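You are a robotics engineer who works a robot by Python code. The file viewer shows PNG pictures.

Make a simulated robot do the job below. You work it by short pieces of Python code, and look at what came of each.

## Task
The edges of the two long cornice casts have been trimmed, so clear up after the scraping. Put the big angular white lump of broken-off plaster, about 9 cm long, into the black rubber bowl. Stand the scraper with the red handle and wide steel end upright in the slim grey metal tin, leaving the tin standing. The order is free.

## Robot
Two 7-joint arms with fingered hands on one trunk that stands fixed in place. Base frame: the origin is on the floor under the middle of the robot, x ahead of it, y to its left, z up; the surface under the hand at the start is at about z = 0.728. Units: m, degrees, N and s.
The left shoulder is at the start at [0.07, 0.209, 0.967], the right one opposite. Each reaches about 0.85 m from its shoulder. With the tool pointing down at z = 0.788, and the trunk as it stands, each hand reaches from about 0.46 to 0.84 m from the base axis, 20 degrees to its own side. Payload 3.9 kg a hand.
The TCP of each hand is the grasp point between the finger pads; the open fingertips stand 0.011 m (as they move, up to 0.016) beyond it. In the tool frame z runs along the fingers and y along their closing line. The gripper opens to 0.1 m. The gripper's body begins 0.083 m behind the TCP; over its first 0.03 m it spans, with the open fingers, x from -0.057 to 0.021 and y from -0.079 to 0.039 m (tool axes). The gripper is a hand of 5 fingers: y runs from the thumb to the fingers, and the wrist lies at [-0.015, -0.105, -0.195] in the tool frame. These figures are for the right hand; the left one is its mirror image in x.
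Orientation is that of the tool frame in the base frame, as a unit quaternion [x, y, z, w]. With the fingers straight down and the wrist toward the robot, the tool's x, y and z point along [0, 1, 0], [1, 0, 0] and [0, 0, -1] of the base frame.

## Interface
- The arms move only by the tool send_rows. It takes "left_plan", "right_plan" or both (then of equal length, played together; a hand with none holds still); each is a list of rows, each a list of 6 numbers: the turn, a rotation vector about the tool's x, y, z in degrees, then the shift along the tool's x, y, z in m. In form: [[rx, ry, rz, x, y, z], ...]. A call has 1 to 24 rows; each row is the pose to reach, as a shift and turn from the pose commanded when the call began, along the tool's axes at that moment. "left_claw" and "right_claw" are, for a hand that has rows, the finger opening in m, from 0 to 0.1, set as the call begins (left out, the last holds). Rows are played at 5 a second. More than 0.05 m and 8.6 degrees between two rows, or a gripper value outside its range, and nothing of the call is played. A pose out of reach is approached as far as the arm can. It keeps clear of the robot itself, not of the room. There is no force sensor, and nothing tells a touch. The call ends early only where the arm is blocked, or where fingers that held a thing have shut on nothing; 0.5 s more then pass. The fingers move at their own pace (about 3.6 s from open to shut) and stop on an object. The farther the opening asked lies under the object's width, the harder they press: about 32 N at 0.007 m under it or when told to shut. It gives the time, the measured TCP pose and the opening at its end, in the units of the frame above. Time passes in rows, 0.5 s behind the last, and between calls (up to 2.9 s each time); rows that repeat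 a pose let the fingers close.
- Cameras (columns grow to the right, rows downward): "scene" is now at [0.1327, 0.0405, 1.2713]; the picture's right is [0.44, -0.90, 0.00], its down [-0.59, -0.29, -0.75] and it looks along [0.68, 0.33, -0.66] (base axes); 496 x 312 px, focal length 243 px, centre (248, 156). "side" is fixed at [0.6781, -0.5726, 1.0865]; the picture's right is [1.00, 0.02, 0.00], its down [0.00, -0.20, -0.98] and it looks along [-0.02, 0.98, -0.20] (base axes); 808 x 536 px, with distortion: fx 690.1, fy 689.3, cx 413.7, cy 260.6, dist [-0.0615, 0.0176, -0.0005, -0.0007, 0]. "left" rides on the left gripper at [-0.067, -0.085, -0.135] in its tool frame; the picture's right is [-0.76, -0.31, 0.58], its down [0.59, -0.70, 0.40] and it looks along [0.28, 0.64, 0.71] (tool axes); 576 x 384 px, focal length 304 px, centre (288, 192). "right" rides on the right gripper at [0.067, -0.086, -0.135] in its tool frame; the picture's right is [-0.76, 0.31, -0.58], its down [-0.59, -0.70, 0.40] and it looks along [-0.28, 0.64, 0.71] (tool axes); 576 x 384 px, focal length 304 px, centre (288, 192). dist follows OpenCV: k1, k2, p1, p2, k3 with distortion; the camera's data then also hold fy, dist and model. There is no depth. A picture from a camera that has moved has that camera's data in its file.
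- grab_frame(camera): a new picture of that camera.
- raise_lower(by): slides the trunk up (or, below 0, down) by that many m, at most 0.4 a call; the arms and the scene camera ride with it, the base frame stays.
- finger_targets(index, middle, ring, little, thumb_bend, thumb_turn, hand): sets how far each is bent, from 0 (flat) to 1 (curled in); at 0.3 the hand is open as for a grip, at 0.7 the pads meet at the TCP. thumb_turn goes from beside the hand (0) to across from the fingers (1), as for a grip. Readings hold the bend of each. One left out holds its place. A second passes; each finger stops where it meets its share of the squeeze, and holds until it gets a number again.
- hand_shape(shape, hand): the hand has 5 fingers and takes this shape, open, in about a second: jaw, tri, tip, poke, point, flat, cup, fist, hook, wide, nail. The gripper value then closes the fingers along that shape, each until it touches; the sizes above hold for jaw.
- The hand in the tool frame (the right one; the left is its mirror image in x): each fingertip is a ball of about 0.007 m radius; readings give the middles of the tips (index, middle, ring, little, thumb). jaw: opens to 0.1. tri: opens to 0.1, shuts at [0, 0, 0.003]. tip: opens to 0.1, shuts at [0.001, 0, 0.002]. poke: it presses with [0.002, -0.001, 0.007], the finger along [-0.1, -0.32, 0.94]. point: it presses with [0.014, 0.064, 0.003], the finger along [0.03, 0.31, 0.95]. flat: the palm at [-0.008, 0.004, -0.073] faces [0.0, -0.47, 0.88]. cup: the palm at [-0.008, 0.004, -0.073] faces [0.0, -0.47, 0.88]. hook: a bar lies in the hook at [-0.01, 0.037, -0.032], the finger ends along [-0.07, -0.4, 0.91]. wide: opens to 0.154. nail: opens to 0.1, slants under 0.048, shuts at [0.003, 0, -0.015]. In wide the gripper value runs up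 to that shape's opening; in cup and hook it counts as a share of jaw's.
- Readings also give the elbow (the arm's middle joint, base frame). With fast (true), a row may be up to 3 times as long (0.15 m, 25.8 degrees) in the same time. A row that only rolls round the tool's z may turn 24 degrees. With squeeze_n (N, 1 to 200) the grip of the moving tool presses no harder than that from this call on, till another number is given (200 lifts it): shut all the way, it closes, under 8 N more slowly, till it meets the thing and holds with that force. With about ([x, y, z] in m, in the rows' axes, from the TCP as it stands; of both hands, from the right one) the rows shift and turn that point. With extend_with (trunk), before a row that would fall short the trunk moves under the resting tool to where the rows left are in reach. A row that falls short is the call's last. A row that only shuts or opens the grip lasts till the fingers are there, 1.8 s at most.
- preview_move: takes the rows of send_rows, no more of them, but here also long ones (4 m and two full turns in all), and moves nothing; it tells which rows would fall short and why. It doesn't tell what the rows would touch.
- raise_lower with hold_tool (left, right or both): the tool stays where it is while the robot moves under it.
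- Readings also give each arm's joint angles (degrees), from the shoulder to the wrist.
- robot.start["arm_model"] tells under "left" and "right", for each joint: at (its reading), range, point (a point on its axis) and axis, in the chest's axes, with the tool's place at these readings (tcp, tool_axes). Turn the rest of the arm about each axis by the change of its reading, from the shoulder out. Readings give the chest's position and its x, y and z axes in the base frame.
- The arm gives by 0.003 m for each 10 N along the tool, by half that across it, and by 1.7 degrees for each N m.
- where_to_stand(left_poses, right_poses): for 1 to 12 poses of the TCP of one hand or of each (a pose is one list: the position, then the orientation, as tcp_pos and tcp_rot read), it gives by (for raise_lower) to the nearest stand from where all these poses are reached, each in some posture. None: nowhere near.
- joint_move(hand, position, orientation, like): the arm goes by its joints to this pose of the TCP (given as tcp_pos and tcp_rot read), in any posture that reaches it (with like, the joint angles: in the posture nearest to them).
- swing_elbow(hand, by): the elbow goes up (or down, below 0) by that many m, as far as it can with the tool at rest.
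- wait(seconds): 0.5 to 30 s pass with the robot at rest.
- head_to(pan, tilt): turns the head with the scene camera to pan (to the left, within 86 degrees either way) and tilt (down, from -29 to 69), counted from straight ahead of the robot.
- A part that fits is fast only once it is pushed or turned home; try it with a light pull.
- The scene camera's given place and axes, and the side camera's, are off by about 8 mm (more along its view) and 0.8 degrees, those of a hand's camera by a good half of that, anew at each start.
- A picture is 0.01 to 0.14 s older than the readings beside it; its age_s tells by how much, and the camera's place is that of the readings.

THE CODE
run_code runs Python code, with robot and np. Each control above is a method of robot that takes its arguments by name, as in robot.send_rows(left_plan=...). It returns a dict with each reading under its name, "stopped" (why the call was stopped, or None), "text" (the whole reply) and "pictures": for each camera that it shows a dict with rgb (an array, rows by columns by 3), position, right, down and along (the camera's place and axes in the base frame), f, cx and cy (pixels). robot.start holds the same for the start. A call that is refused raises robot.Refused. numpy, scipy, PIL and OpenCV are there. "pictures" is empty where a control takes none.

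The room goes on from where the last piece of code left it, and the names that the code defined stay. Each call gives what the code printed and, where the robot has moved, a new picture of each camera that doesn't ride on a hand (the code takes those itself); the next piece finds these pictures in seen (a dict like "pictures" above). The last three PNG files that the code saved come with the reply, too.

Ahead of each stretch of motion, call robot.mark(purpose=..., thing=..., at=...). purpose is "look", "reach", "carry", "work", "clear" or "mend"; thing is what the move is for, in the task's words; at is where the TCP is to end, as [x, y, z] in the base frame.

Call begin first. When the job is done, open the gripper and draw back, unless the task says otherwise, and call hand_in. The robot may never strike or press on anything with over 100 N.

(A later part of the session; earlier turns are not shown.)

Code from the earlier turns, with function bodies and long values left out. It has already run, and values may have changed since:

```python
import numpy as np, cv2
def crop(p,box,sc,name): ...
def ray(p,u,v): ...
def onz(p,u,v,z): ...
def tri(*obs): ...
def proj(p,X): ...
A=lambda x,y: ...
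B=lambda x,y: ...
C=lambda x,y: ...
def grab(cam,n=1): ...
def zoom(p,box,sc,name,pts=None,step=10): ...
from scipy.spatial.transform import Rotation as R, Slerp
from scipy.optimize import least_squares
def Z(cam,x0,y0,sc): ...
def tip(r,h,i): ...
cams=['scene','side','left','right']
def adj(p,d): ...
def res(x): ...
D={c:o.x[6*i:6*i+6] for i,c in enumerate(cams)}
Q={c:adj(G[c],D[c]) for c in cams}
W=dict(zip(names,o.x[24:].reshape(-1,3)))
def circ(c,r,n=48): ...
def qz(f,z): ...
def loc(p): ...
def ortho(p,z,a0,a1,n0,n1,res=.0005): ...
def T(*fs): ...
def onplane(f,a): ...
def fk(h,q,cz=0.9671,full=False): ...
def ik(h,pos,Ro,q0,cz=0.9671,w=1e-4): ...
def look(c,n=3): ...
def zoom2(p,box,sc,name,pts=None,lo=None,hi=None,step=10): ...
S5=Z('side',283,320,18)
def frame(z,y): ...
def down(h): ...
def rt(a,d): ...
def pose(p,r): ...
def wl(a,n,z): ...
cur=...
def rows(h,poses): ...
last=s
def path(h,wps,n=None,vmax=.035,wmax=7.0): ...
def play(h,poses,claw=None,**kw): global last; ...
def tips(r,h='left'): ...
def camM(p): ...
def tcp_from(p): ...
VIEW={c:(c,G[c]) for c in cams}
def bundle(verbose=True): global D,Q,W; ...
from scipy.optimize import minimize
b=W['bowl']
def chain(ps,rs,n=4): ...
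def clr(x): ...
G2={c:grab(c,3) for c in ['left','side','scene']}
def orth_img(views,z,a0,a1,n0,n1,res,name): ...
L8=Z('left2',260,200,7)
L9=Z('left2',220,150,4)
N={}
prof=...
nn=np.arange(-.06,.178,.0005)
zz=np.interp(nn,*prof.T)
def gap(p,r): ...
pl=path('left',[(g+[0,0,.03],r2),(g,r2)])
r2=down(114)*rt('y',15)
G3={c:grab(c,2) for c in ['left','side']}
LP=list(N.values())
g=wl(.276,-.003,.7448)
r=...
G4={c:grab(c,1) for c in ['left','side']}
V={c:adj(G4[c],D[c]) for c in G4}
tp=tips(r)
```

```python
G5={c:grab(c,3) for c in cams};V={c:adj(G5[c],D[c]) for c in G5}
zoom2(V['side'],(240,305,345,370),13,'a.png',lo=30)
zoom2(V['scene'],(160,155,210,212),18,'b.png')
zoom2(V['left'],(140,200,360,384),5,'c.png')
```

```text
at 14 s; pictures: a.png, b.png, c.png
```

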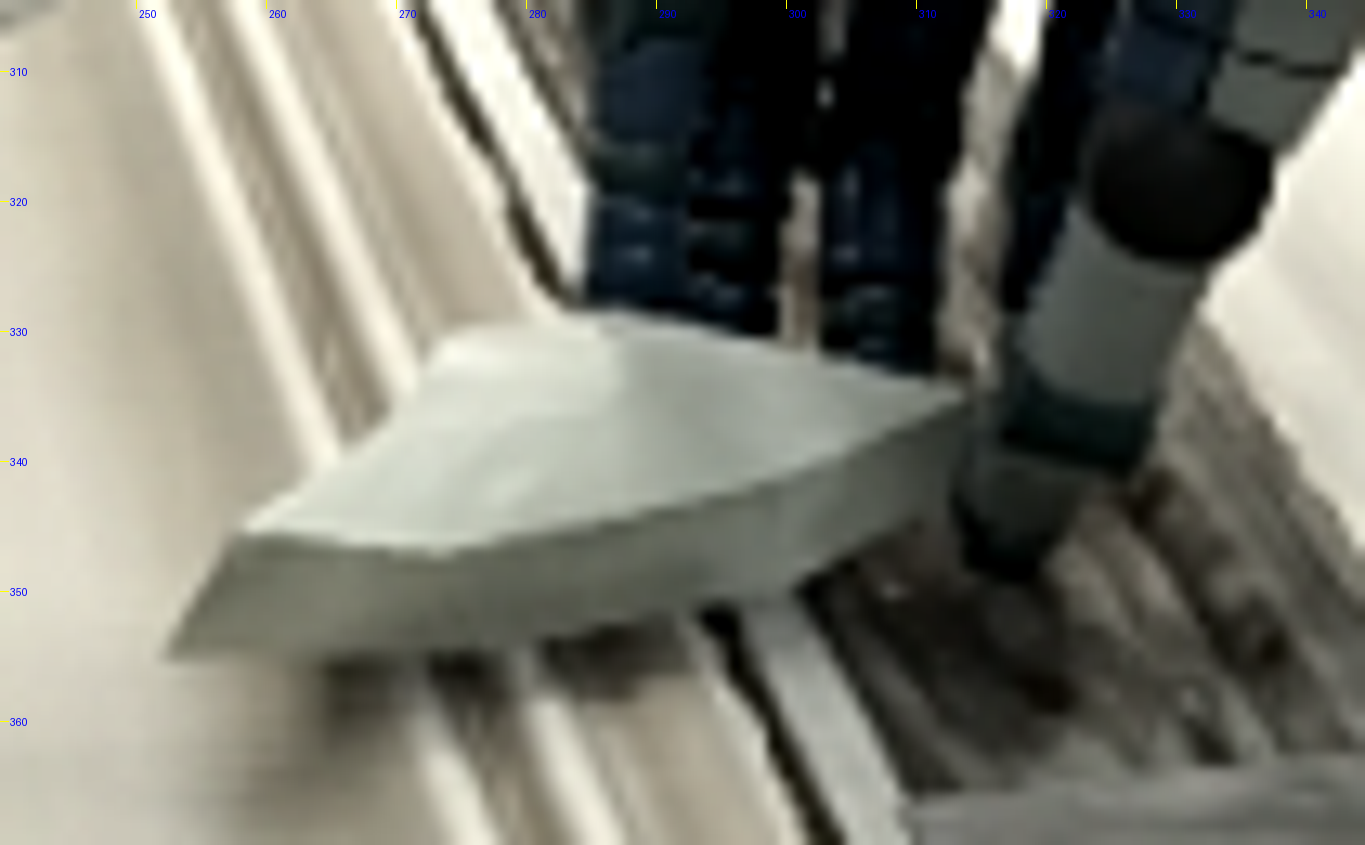

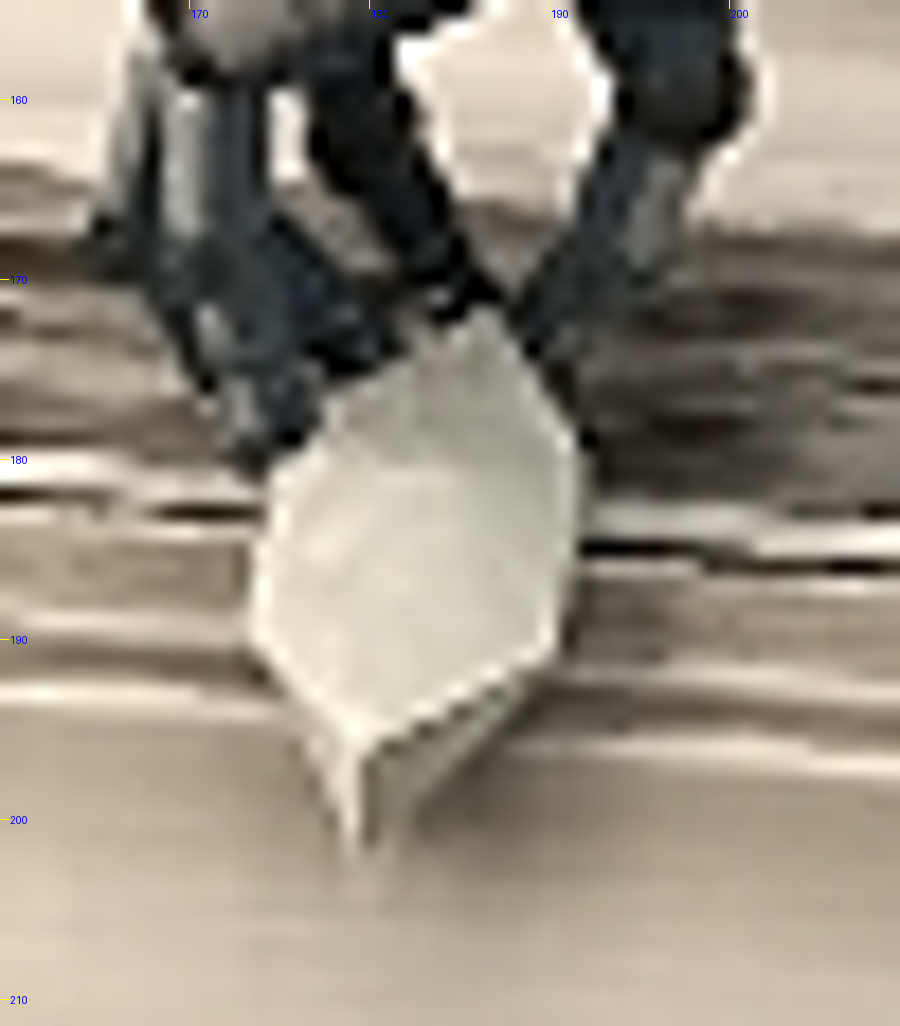

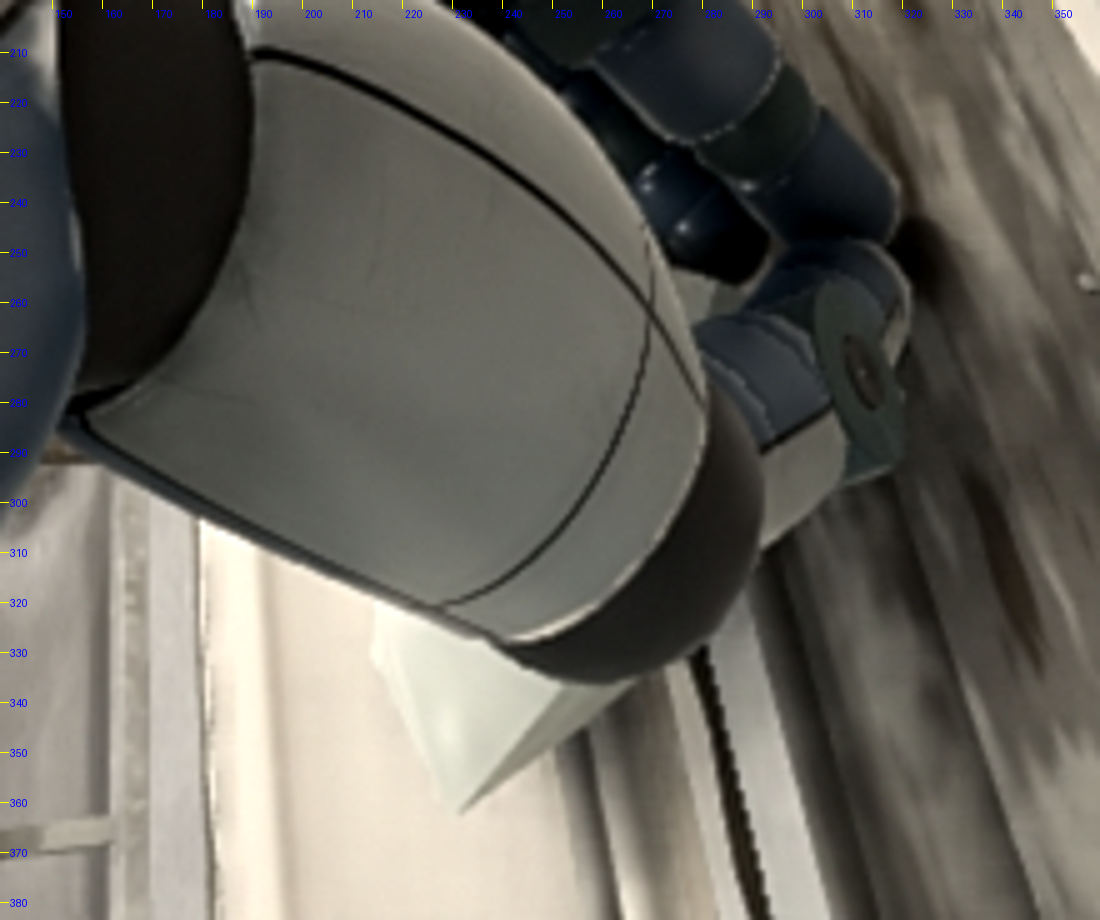

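```python
Q['left5']=V['left']
S7=Z('side',240,305,13);C7=Z('scene',160,155,18);L10=Z('left5',140,200,5)
M={}
for n,fs in {'l1':[S7(972,393),C7(488,305)],'l2':[S7(740,487),C7(583,460)],'l3':[S7(445,555),C7(555,650)],'l4':[S7(238,532),C7(358,750),L10(371,655)],'l4b':[S7(160,657),C7(360,865),L10(461,814)],'l5':[S7(440,335),C7(252,640)],'l6':[C7(268,470),S7(690,325)]}.items():
    e=T(*fs);M[n]=e[0];print(n,loc(e[0]),e[1])
ks=['l1','l2','l3','l4','l5']
A_=np.array([N[k] for k in ks]);B_=np.array([M[k] for k in ks])
Rr,rs=R.align_vectors(B_-B_.mean(0),A_-A_.mean(0));print(rs)
M2={k:Rr.apply(N[k]-A_.mean(0))+B_.mean(0) for k in N}
for k in M2: print(k,loc(M2[k]))
```

```text
l1 [ 0.2718 -0.0056  0.7591] [0.0008, 0.0008]
l2 [ 0.2471 -0.0368  0.7587] [0.0008, 0.0008]
l3 [ 0.242  -0.0713  0.7552] [0.0001, 0.0001]
l4 [ 0.2677 -0.0912  0.7523] [0.001, 0.0011, 0.0015]
l4b [ 0.258  -0.1024  0.7395] [0.0013, 0.0067, 0.0074]
l5 [ 0.288  -0.0705  0.7615] [0.0069, 0.0069]
l6 [ 0.2974 -0.0378  0.7588] [0.0041, 0.0041]
0.0070068579921375666
l1 [ 0.2699 -0.0046  0.7608]
l2 [ 0.2485 -0.0344  0.7571]
l2b [ 0.249  -0.034   0.7449]
l3 [ 0.2423 -0.0735  0.7545]
l6 [ 0.2946 -0.033   0.7641]
l1b [ 0.2704 -0.0081  0.7501]
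l5 [ 0.2905 -0.0722  0.7596]
l4 [ 0.2653 -0.0905  0.7549]
at 14 s; pictures: none, as the robot has not moved
```

```python
r3=down(117);g5=wl(.269,-.053,.756)
robot.mark(purpose='mend',thing='grip the white lump of plaster anew',at=g5.tolist())
pl=[cur['left']]+path('left',[(g+[0,0,.038],down(115)*rt('y',10)),(g5+[0,0,.042],r3)],n=7)
r=play('left',pl,claw=0.045)
r=robot.hand_shape(shape='tri',hand='left');last=r
print(r['t'],r['left_gripper_width'],r['left_fingertips'],r['left_bend'])
G6={c:grab(c,3) for c in ['left','side','scene']};V={c:adj(G6[c],D[c]) for c in G6}
tp=tips(r);LP=list(M2.values())
zoom2(V['side'],(230,255,345,370),10,'a.png',lo=10,pts=np.r_[LP,tp])
zoom2(V['scene'],(160,155,210,212),16,'b.png',pts=LP)
zoom2(V['left'],(220,150,460,384),5,'c.png',pts=np.r_[LP,tp])
```

```text
t 17.1 stopped None pos [0.4665 0.4037 0.7985] err [-0.0005  0.      0.0005] [-0.36  0.03 -0.18] w 0.0439 q [151.3, 19.4, -2.1, 101.8, -28.9, -86.5, 161.3] chest [-0.0007, -0.0004, 0.9671]
18.0 0.0996 [[-0.0087, 0.0542, 0.0009], [0.0096, 0.0562, 0.0037], [0.0234, -0.0145, -0.0346], [0.0361, -0.0139, -0.0409], [0.0004, -0.058, 0.0028]] [0.31, 0.31, 0.9, 0.91, 0.3, 0.99]
at 18 s; pictures: scene, side, a.png, b.png, c.png
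```

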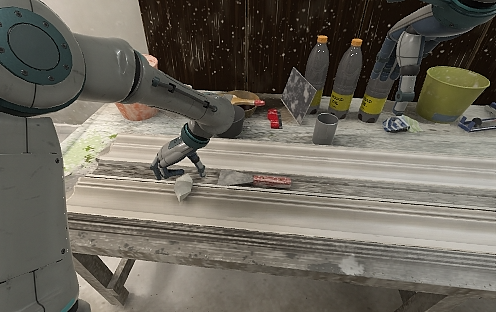

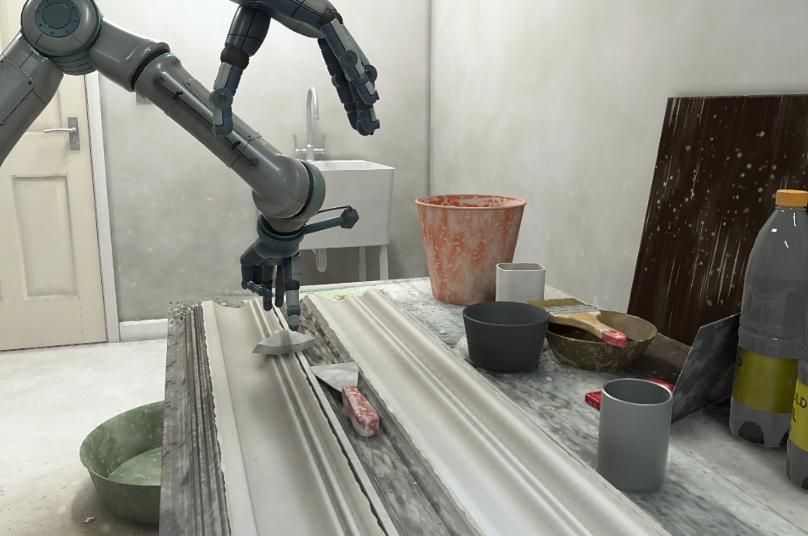

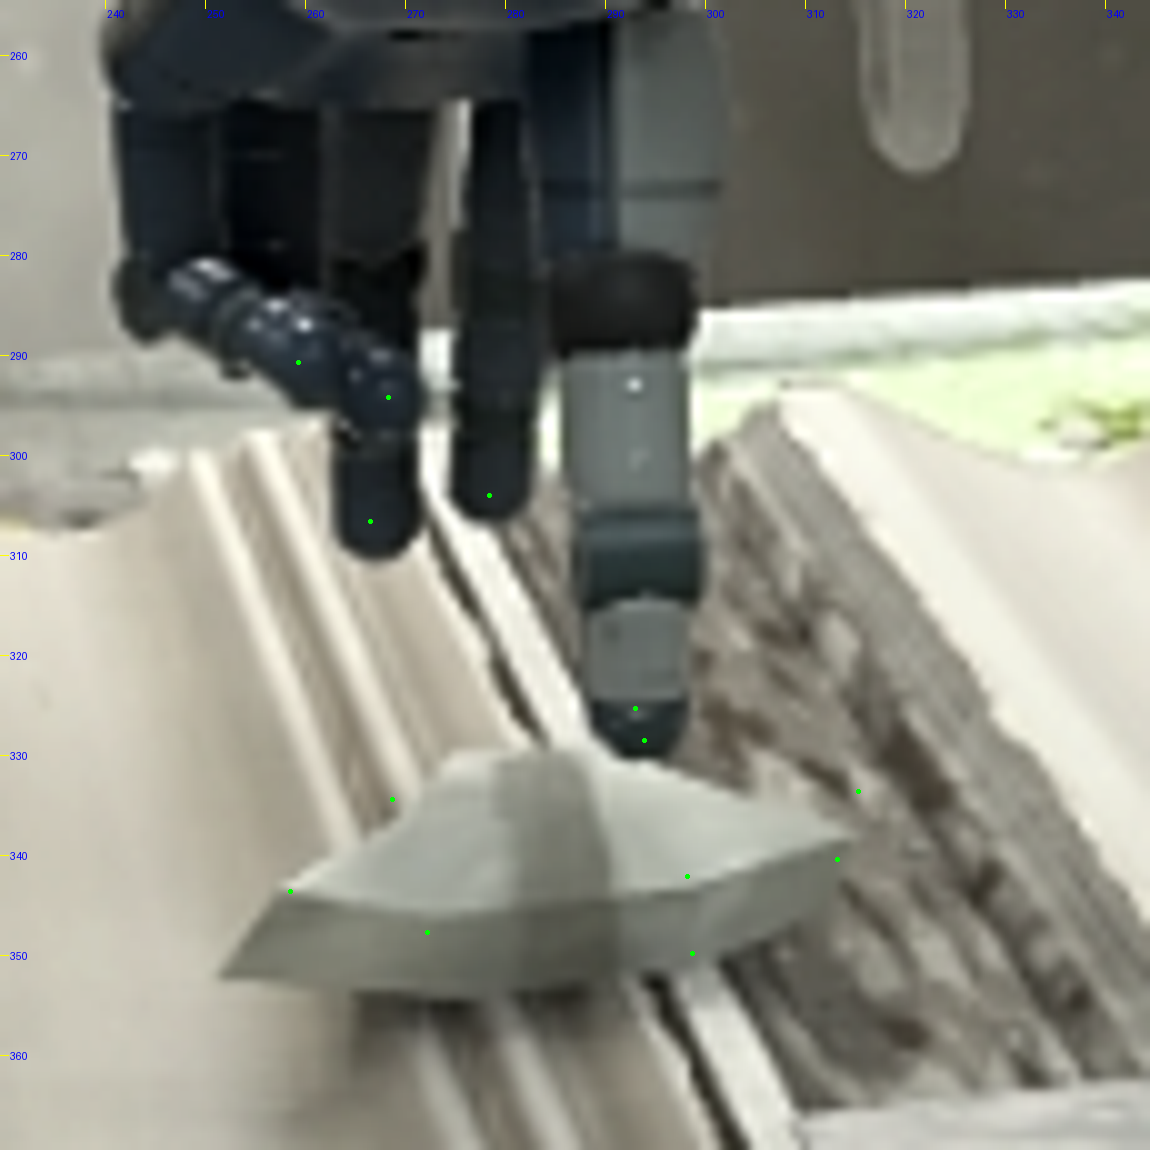

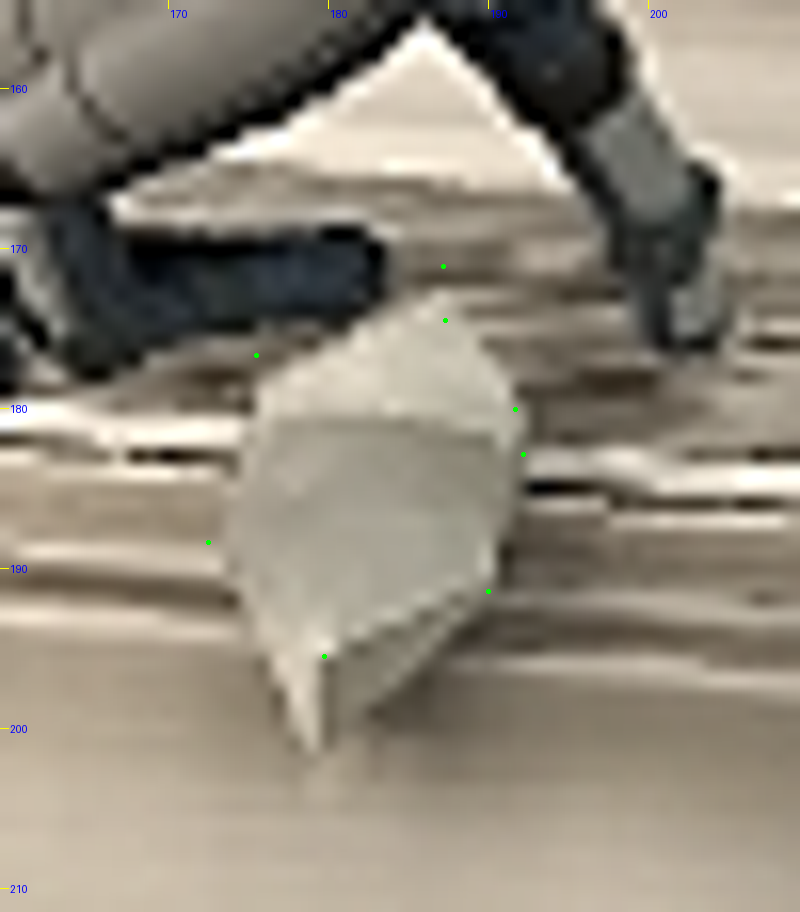

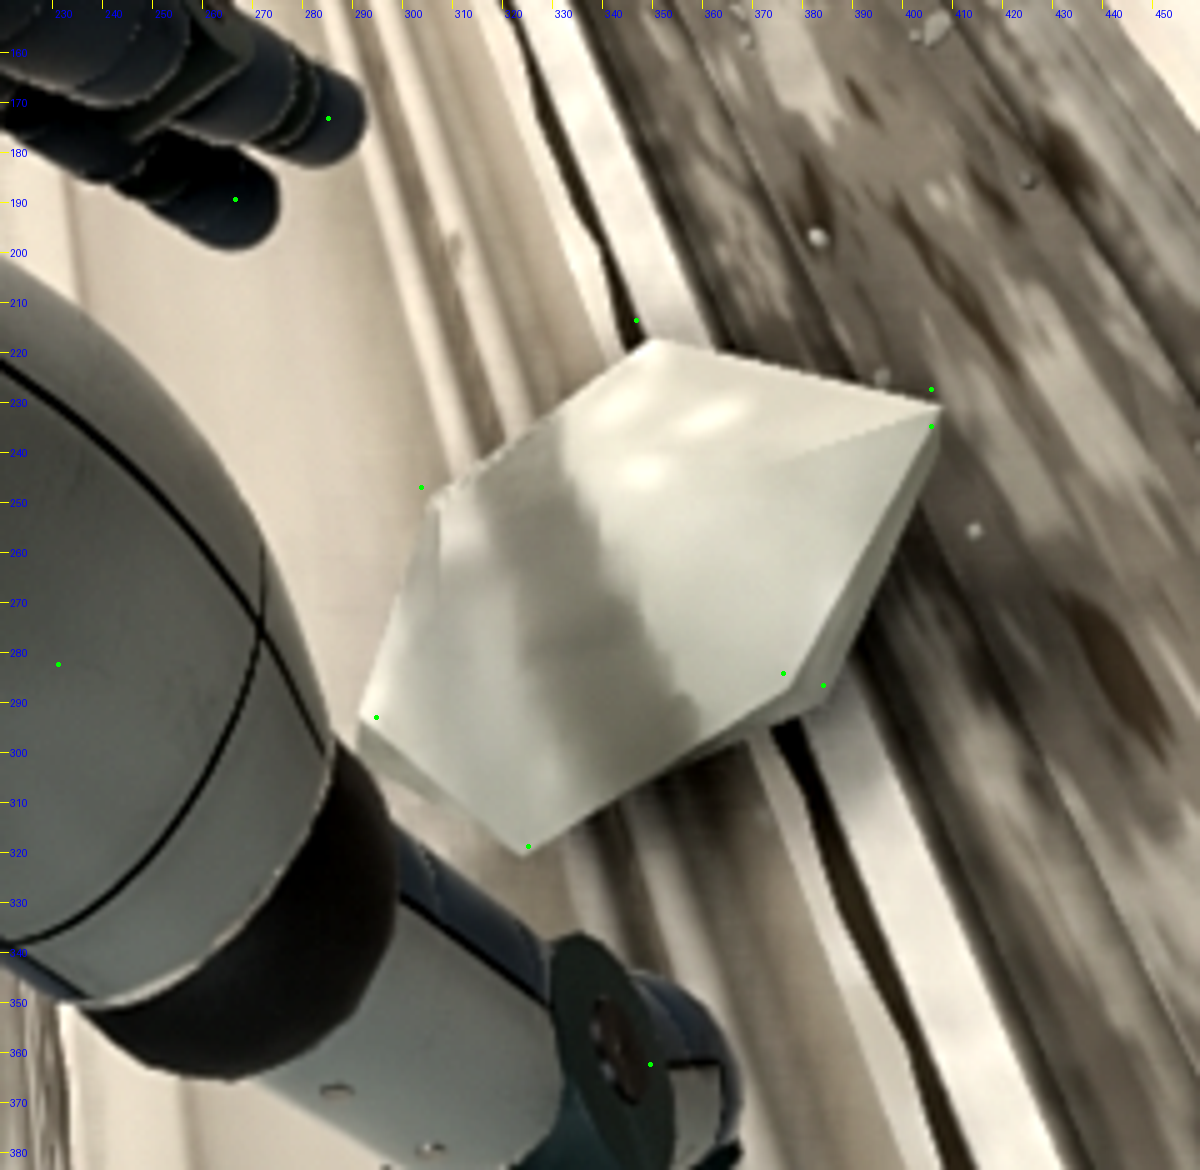

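```python
Q['left6']=V['left'];VIEW['left6']=('left',G6['left'])
print(tcp_from(G6['left'])[0],cur['left'][0],last['left_tcp_pos'])
S8=Z('side',230,255,10);C8=Z('scene',160,155,16);L11=Z('left6',220,150,5)
M={}
for n,fs in {'l1':[S8(857,840),C8(445,285),L11(943,406)],'l2':[S8(690,892),L11(788,692)],'l2b':[S8(690,968),L11(822,705)],'l3':[S8(420,915),C8(497,572),L11(524,857)],'l4':[S8(282,890),C8(322,655),L11(357,716)],'l4b':[S8(215,977),C8(318,757),L11(358,770)],'l5':[C8(220,520),L11(430,500)],'l6':[C8(258,385),L11(653,337)]}.items():
    e=T(*fs);M[n]=e[0];print(n,loc(e[0]),e[1])
for z in [.755,.76]: print(z,loc(qz(L11(430,500),z)),loc(qz(L11(653,337),z)))
ks=['l1','l2','l3','l4','l2b']
# rigid fit of the earlier model to the present views
ob={'l1':[S8(857,840),L11(943,406)],'l2':[S8(690,892),L11(788,692)],'l2b':[S8(690,968),L11(822,705)],'l3':[S8(420,915),L11(524,857)],'l4':[S8(282,890),L11(357,716)],'l5':[L11(430,500)],'l6':[L11(653,337),C8(258,385)]}
c0=np.mean(list(M2.values()),0)
f=lambda x,k:R.from_rotvec(x[:3]).apply(M2[k]-c0)+c0+x[3:]
o=least_squares(lambda x:np.concatenate([(proj(Q[c],f(x,k))[0]-[u,v])*(1 if c!='left6' else .5) for k in ob for c,u,v in ob[k]]),np.zeros(6))
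M3={k:f(o.x,k) for k in M2}
for k in M3: print(k,loc(M3[k]),r3.inv().apply(M3[k]-g5).round(4))
orth_img([Q['left'],Q['left6'],Q['left5'],Q['side'],Q['scene']],.744,.2,.24,-.10,-.02,.00015,'a.png')
```

```text
[0.46626741 0.40342151 0.79863437] [0.46698177 0.40369759 0.798     ] [0.4664, 0.4035, 0.798]
l1 [ 0.2705 -0.0047  0.754 ] [0.0011, 0.0014, 0.0005]
l2 [ 0.2468 -0.0348  0.7554] [0.0004, 0.0004]
l2b [ 0.2473 -0.0352  0.7434] [0.0004, 0.0004]
l3 [ 0.2405 -0.0734  0.758 ] [0.0014, 0.001, 0.0006]
l4 [ 0.2653 -0.0919  0.7561] [0.0009, 0.0006, 0.001]
l4b [ 0.2642 -0.1025  0.7433] [0.0003, 0.0004, 0.0003]
l5 [ 0.2877 -0.0701  0.7625] [0.001, 0.001]
l6 [ 0.2954 -0.0339  0.7572] [0.0001, 0.0001]
0.755 [ 0.2906 -0.0738  0.755 ] [ 0.2965 -0.0346  0.755 ]
0.76 [ 0.288  -0.0712  0.76  ] [ 0.2937 -0.0331  0.76  ]
l1 [ 0.2699 -0.0053  0.7539] [-0.0475 -0.0052  0.0021]
l2 [ 0.2481 -0.035   0.755 ] [-0.0152 -0.023   0.001 ]
l2b [ 0.2474 -0.0357  0.7428] [-0.0144 -0.0236  0.0132]
l3 [ 0.2415 -0.074   0.7567] [ 0.0244 -0.0246 -0.0007]
l6 [ 0.2946 -0.0336  0.7575] [-0.0225  0.0229 -0.0015]
l1b [ 0.2693 -0.0097  0.7435] [-0.043  -0.0052  0.0125]
l5 [ 0.2899 -0.073   0.7571] [ 0.0171  0.0233 -0.0011]
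l4 [ 0.2643 -0.0912  0.7566] [ 0.0385  0.0002 -0.0006]
[ 0.1791 -0.1567  1.1076]
[0.1954 0.0175 0.9319]
[0.2026 0.0964 0.8592]
[-0.7251 -0.1872  1.0872]
[ 0.0407 -0.484   1.2595]
at 18 s; pictures: a.png
```

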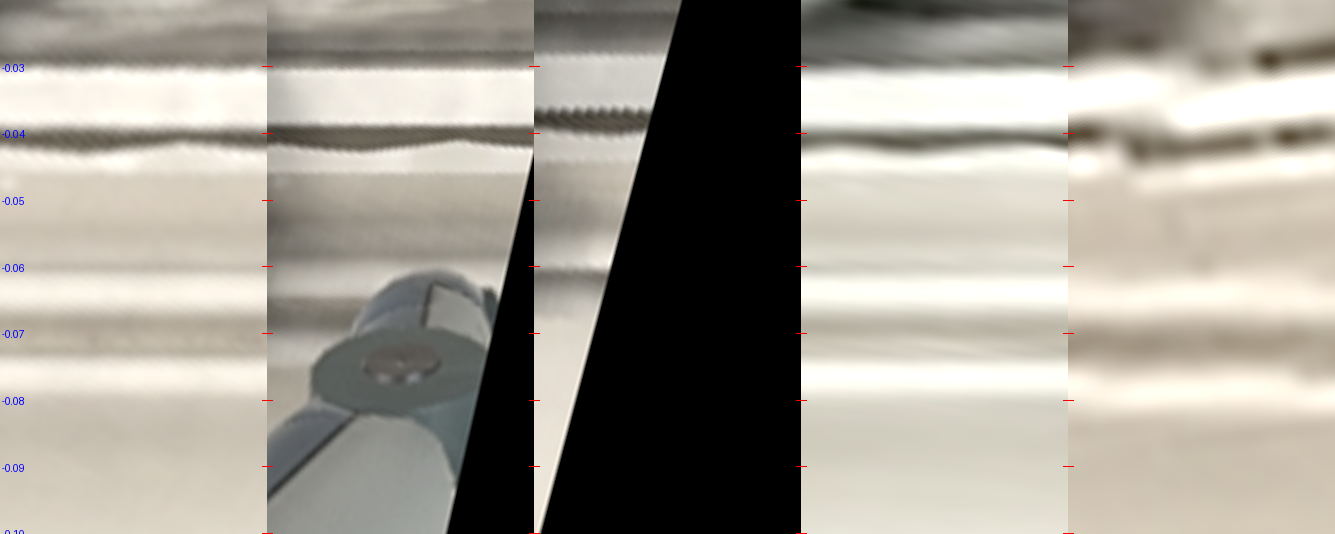

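```python
g6=g5+r3.apply([-.001,0,0]);g6[2]=.7538
r=play('left',path('left',[(g6,r3)],n=7),claw=0.06)
print(r['left_fingertips'],[loc(p) for p in tips(r)])
if r['stopped'] is None:
    r=play('left',[(g6,r3)]*3,claw=0.036,squeeze_n=12)
print(r['left_fingertips'],r['left_bend'],[loc(p) for p in tips(r)])
G7={c:grab(c,1) for c in ['left','side','scene']};V={c:adj(G7[c],D[c]) for c in G7}
tp=tips(r);LP=list(M3.values())
zoom2(V['side'],(230,285,345,370),8,'a.png',lo=10,pts=np.r_[LP,tp])
zoom2(V['scene'],(160,165,210,212),14,'b.png',pts=tp)
zoom2(V['left'],(220,150,460,384),4,'c.png',pts=np.r_[LP,tp])
```

```text
t 19.9 stopped None pos [0.4664 0.4038 0.7547] err [-0.0015 -0.0004  0.0009] [-0.14  0.08 -0.18] w 0.0611 q [144.5, 10.9, -7.8, 101.5, -25.5, -73.5, 154.7] chest [-0.0007, -0.0003, 0.9669]
[[-0.0089, 0.0368, 0.0037], [0.0094, 0.0374, 0.0042], [0.0242, -0.0165, -0.0408], [0.0327, -0.016, -0.0491], [-0.0002, -0.0388, 0.0035]] [array([ 0.3069, -0.0492,  0.7509]), array([ 0.3052, -0.0675,  0.7505]), array([ 0.25  , -0.0754,  0.7956]), array([ 0.2495, -0.0839,  0.8039]), array([ 0.2308, -0.0485,  0.7513])]
t 21.6 stopped None pos [0.4662 0.4038 0.7548] err [-0.0017 -0.0004  0.001 ] [-0.16  0.2  -0.18] w 0.0404 q [144.6, 11.0, -7.7, 101.6, -25.6, -73.5, 154.7] chest [-0.0008, -0.0004, 0.9668]
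[[-0.0077, 0.0274, 0.0039], [0.0082, 0.0258, 0.0036], [0.0233, -0.0208, -0.0515], [0.0305, -0.018, -0.0608], [-0.0018, -0.0298, 0.0028]] [0.54, 0.55, 1.0, 1.0, 0.54, 1.0] [array([ 0.2975, -0.0495,  0.7508]), array([ 0.2939, -0.065 ,  0.7512]), array([ 0.2459, -0.074 ,  0.8064]), array([ 0.2478, -0.0815,  0.8158]), array([ 0.24  , -0.0482,  0.752 ])]
at 22 s; pictures: scene, side, a.png, b.png, c.png
```

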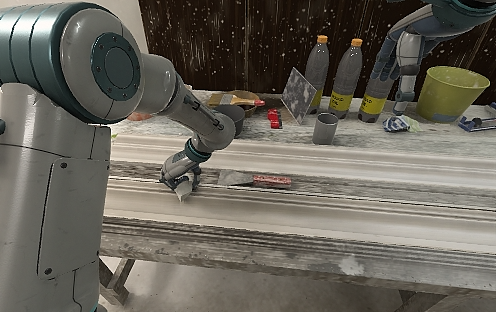

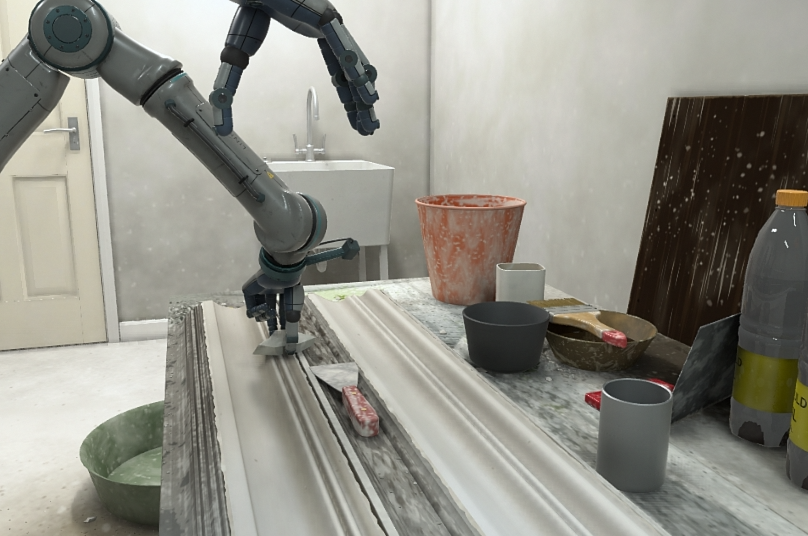

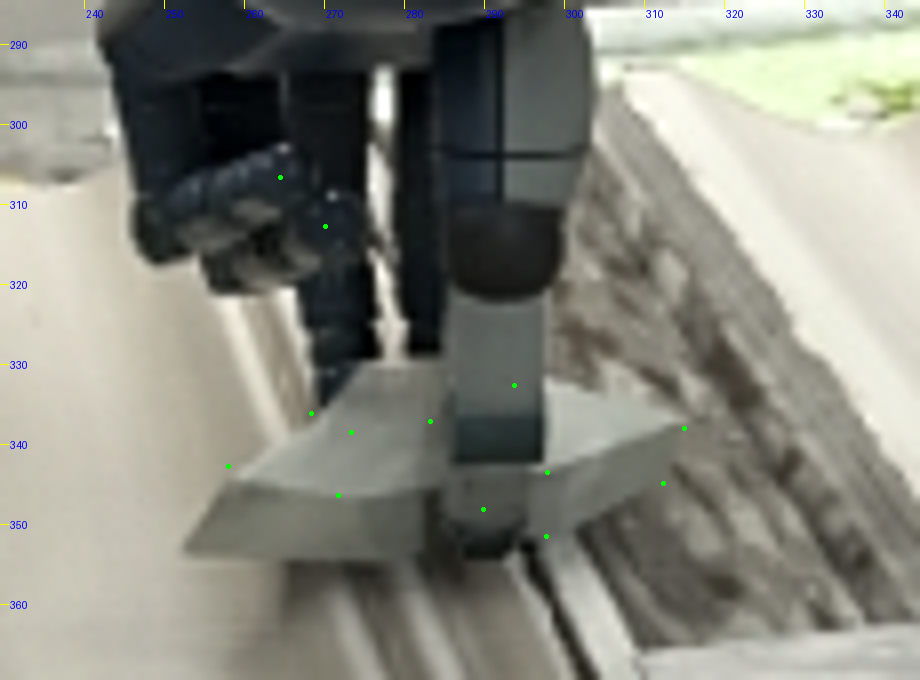

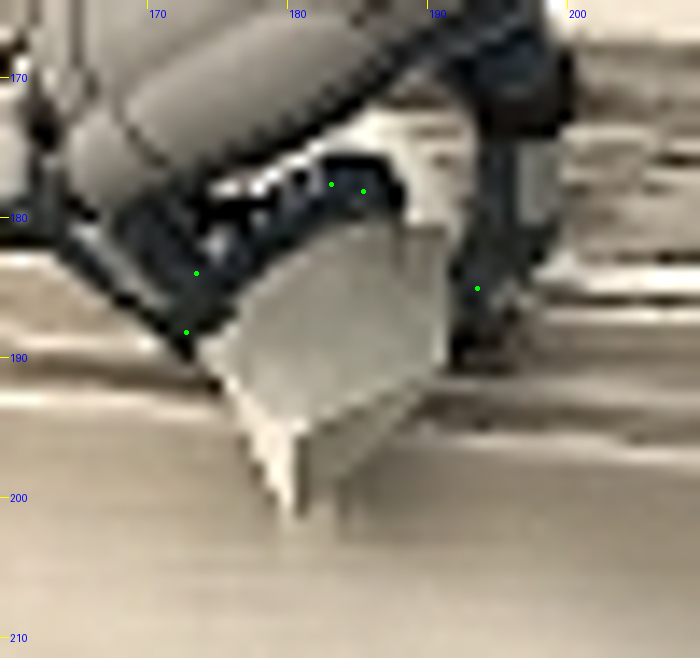

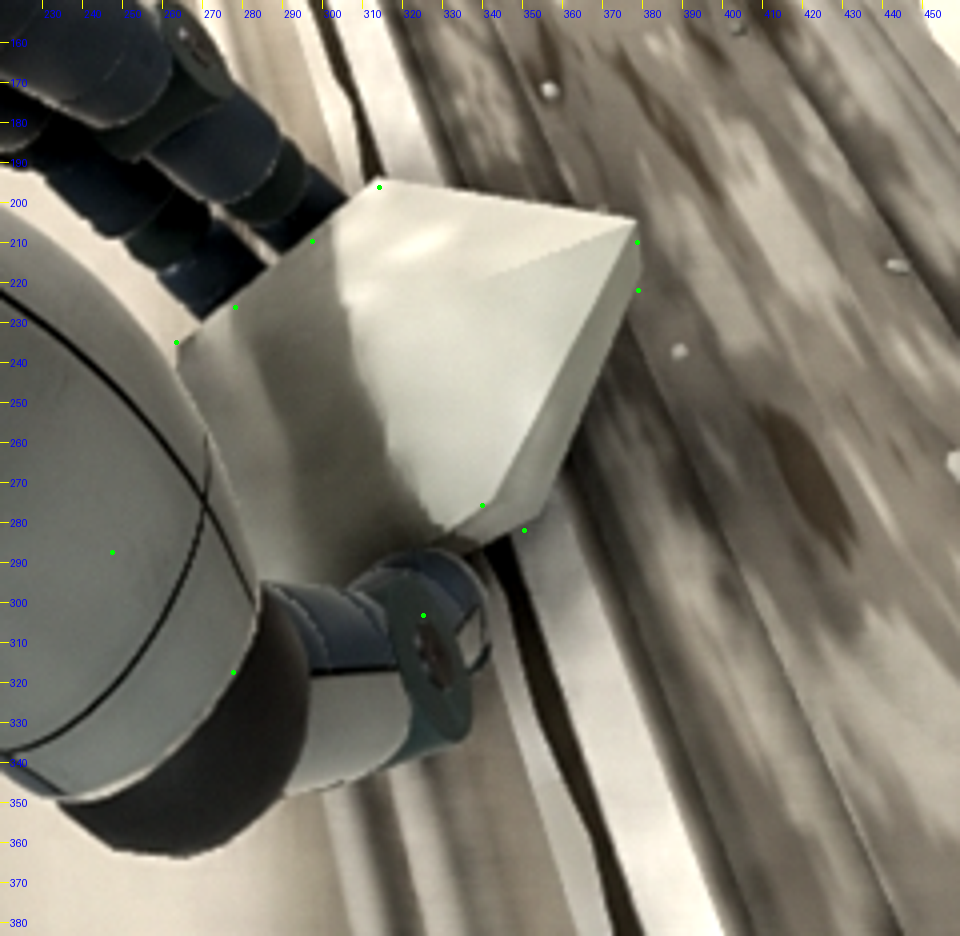

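```python
hand=chain([(0,-.037,.003),(0,-.045,-.018),(-.003,-.040,-.051),(-.01,-.035,-.09),(.015,-.06,-.13)],[.009,.012,.013,.018,.04])
for x,z in [(-.009,.004),(.009,.004)]:
    hand+=chain([(x,.036,z),(x,.040,z-.04),(x,.022,-.075)],[.008,.009,.011])
for x in [.028,.045]:
    hand+=chain([(x-.006,-.018,-.045),(x,.02,-.033),(x,.02,-.075)],[.008,.009,.011])
lump=[np.r_[r3.inv().apply(M3[k]-g6)+[0,0,dz],.001] for k in ['l1','l2','l3','l5','l6'] for dz in (0,.012)]+[np.r_[r3.inv().apply(M['l4b']-g6),.001]]
HS=np.array(hand+lump)
o=minimize(lambda x:x[2]*10,np.r_[b[0],b[1],.79,-.3,0,0],constraints={'type':'ineq','fun':lambda x:clr(x)*10},method='SLSQP')
print(o.success,o.x[:3].round(4),np.degrees(o.x[3:]).round(1))
pb,rb=o.x[:3],down(20)*R.from_rotvec(o.x[3:])
robot.mark(purpose='carry',thing='the lump of plaster into the black rubber bowl',at=pb.tolist())
r=play('left',[(g6+[0,0,dz],r3) for dz in [.003,.008,.016,.026,.036,.042]])
print(r['left_fingertips'])
V={c:look(c,1) for c in ['left','side']}
zoom2(V['side'],(230,255,345,370),7,'a.png',lo=10)
zoom2(V['left'],(220,150,460,384),4,'c.png')
```

```text
True [0.8132 0.4546 0.7548] [-21.4  -4.4  -9.3]
t 23.3 stopped None pos [0.4677 0.4037 0.796 ] err [-0.0002 -0.0005  0.0002] [-0.14  0.08 -0.18] w 0.0403 q [150.1, 10.5, -7.9, 101.5, -22.2, -79.1, 153.0] chest [-0.0, -0.0007, 0.9679]
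[[-0.0077, 0.0274, 0.0039], [0.0082, 0.0258, 0.0036], [0.0231, -0.0194, -0.0543], [0.0332, -0.0174, -0.0625], [-0.0018, -0.0298, 0.0028]]
at 23 s; pictures: scene, side, a.png, c.png
```

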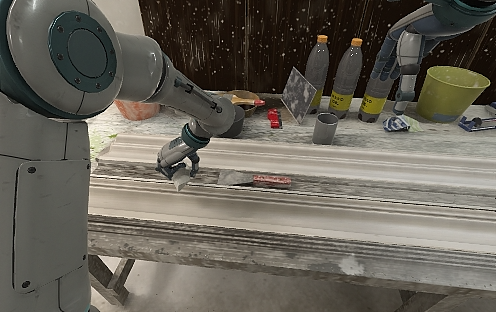

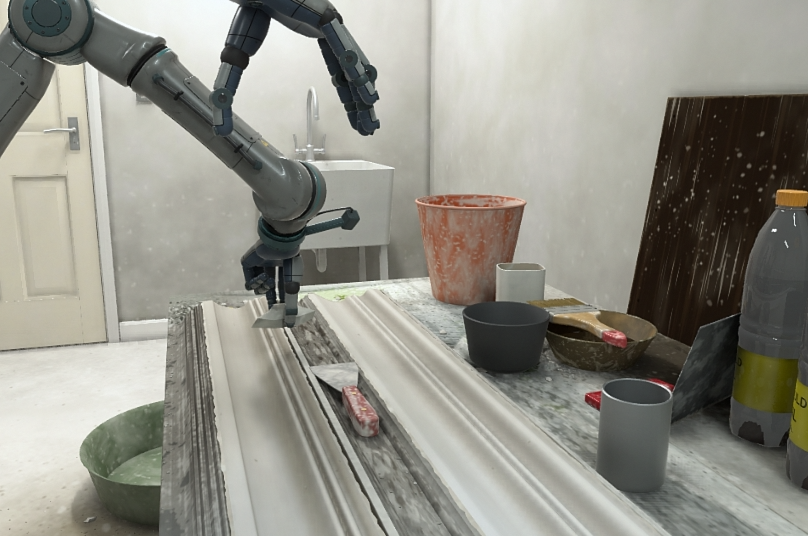

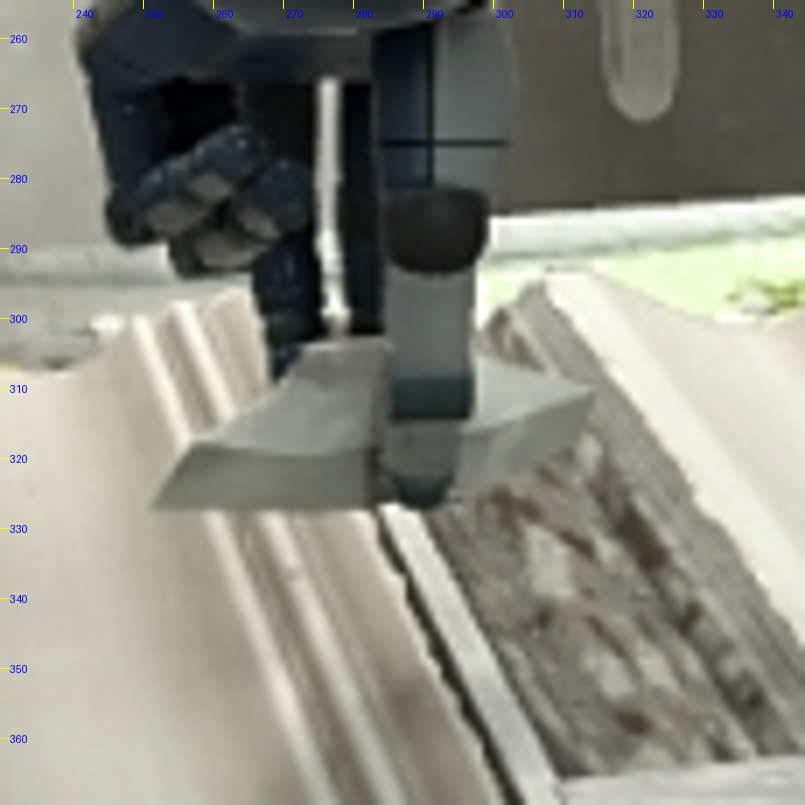

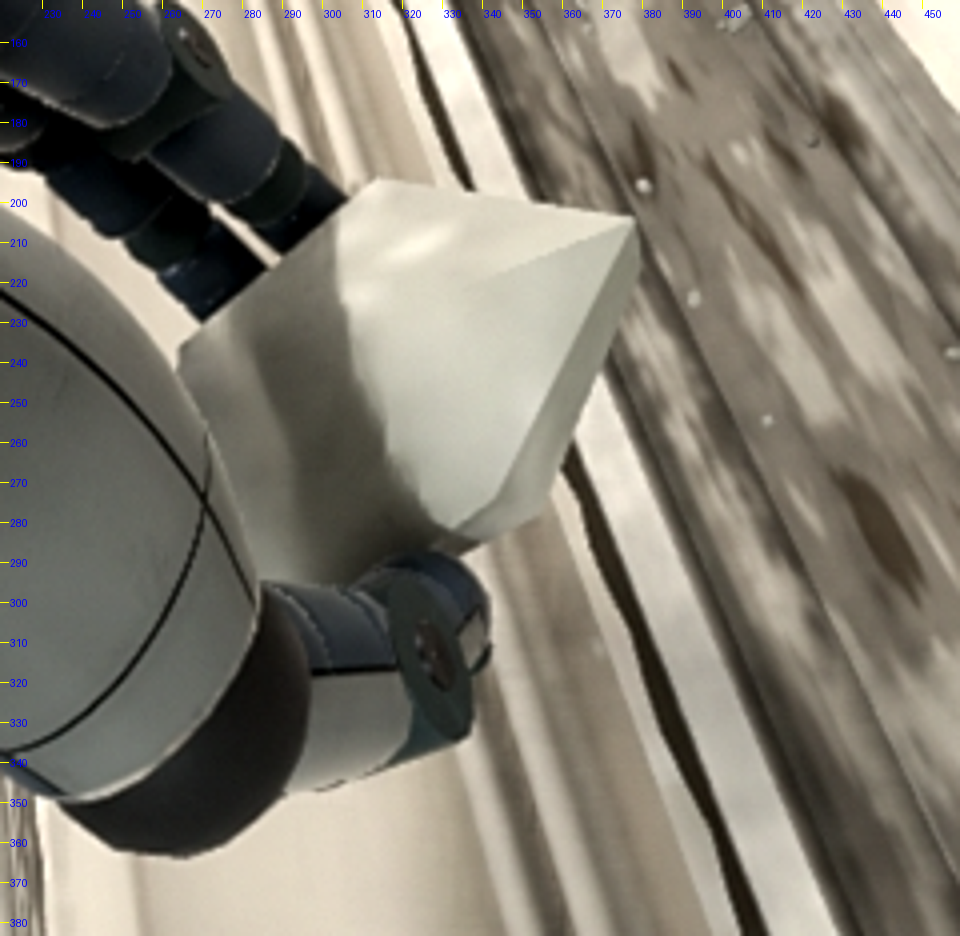

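```python
ab=np.array([pb[0]-.006,pb[1]-.002,.825])
rm=Slerp([0,1],R.concatenate([r3,rb]))(.7)
pl=path('left',[([.68,.438,.842],rm),(ab,rb)],wmax=6)
pv=robot.preview_move(left_plan=rows('left',pl+[(pb,rb)]))['text'];print(len(pl),pv)
if pv.startswith('every'):
    r=play('left',pl)
    G8={c:grab(c,2) for c in ['left','side','scene']};V={c:adj(G8[c],D[c]) for c in G8}
    p_,r_=cur['left'];hp=p_+r_.apply(HS[:,:3])
    zoom2(V['side'],(400,190,600,380),6,'a.png',lo=10,pts=np.r_[hp,circ(b,.065)])
    zoom2(V['left'],(0,0,576,384),2,'c.png',pts=np.r_[circ(b,.065),circ([b[0],b[1],.712],.05)],step=50)
```

```text
17 every row is in reach
left fingertips at the last pose, as now bent (base frame): [[0.84, 0.46, 0.761], [0.831, 0.474, 0.759], [0.767, 0.461, 0.797], [0.761, 0.469, 0.804], [0.79, 0.439, 0.741]]
t 27.2 stopped None pos [0.8079 0.4523 0.8262] err [ 0.0007 -0.0003  0.0012] [ 0.28 -0.   -0.01] w 0.0409 q [111.8, 29.3, 23.9, 42.3, -70.4, -25.4, 62.7] chest [-0.0008, 0.0014, 0.9668]
at 27 s; pictures: scene, side, a.png, c.png
```

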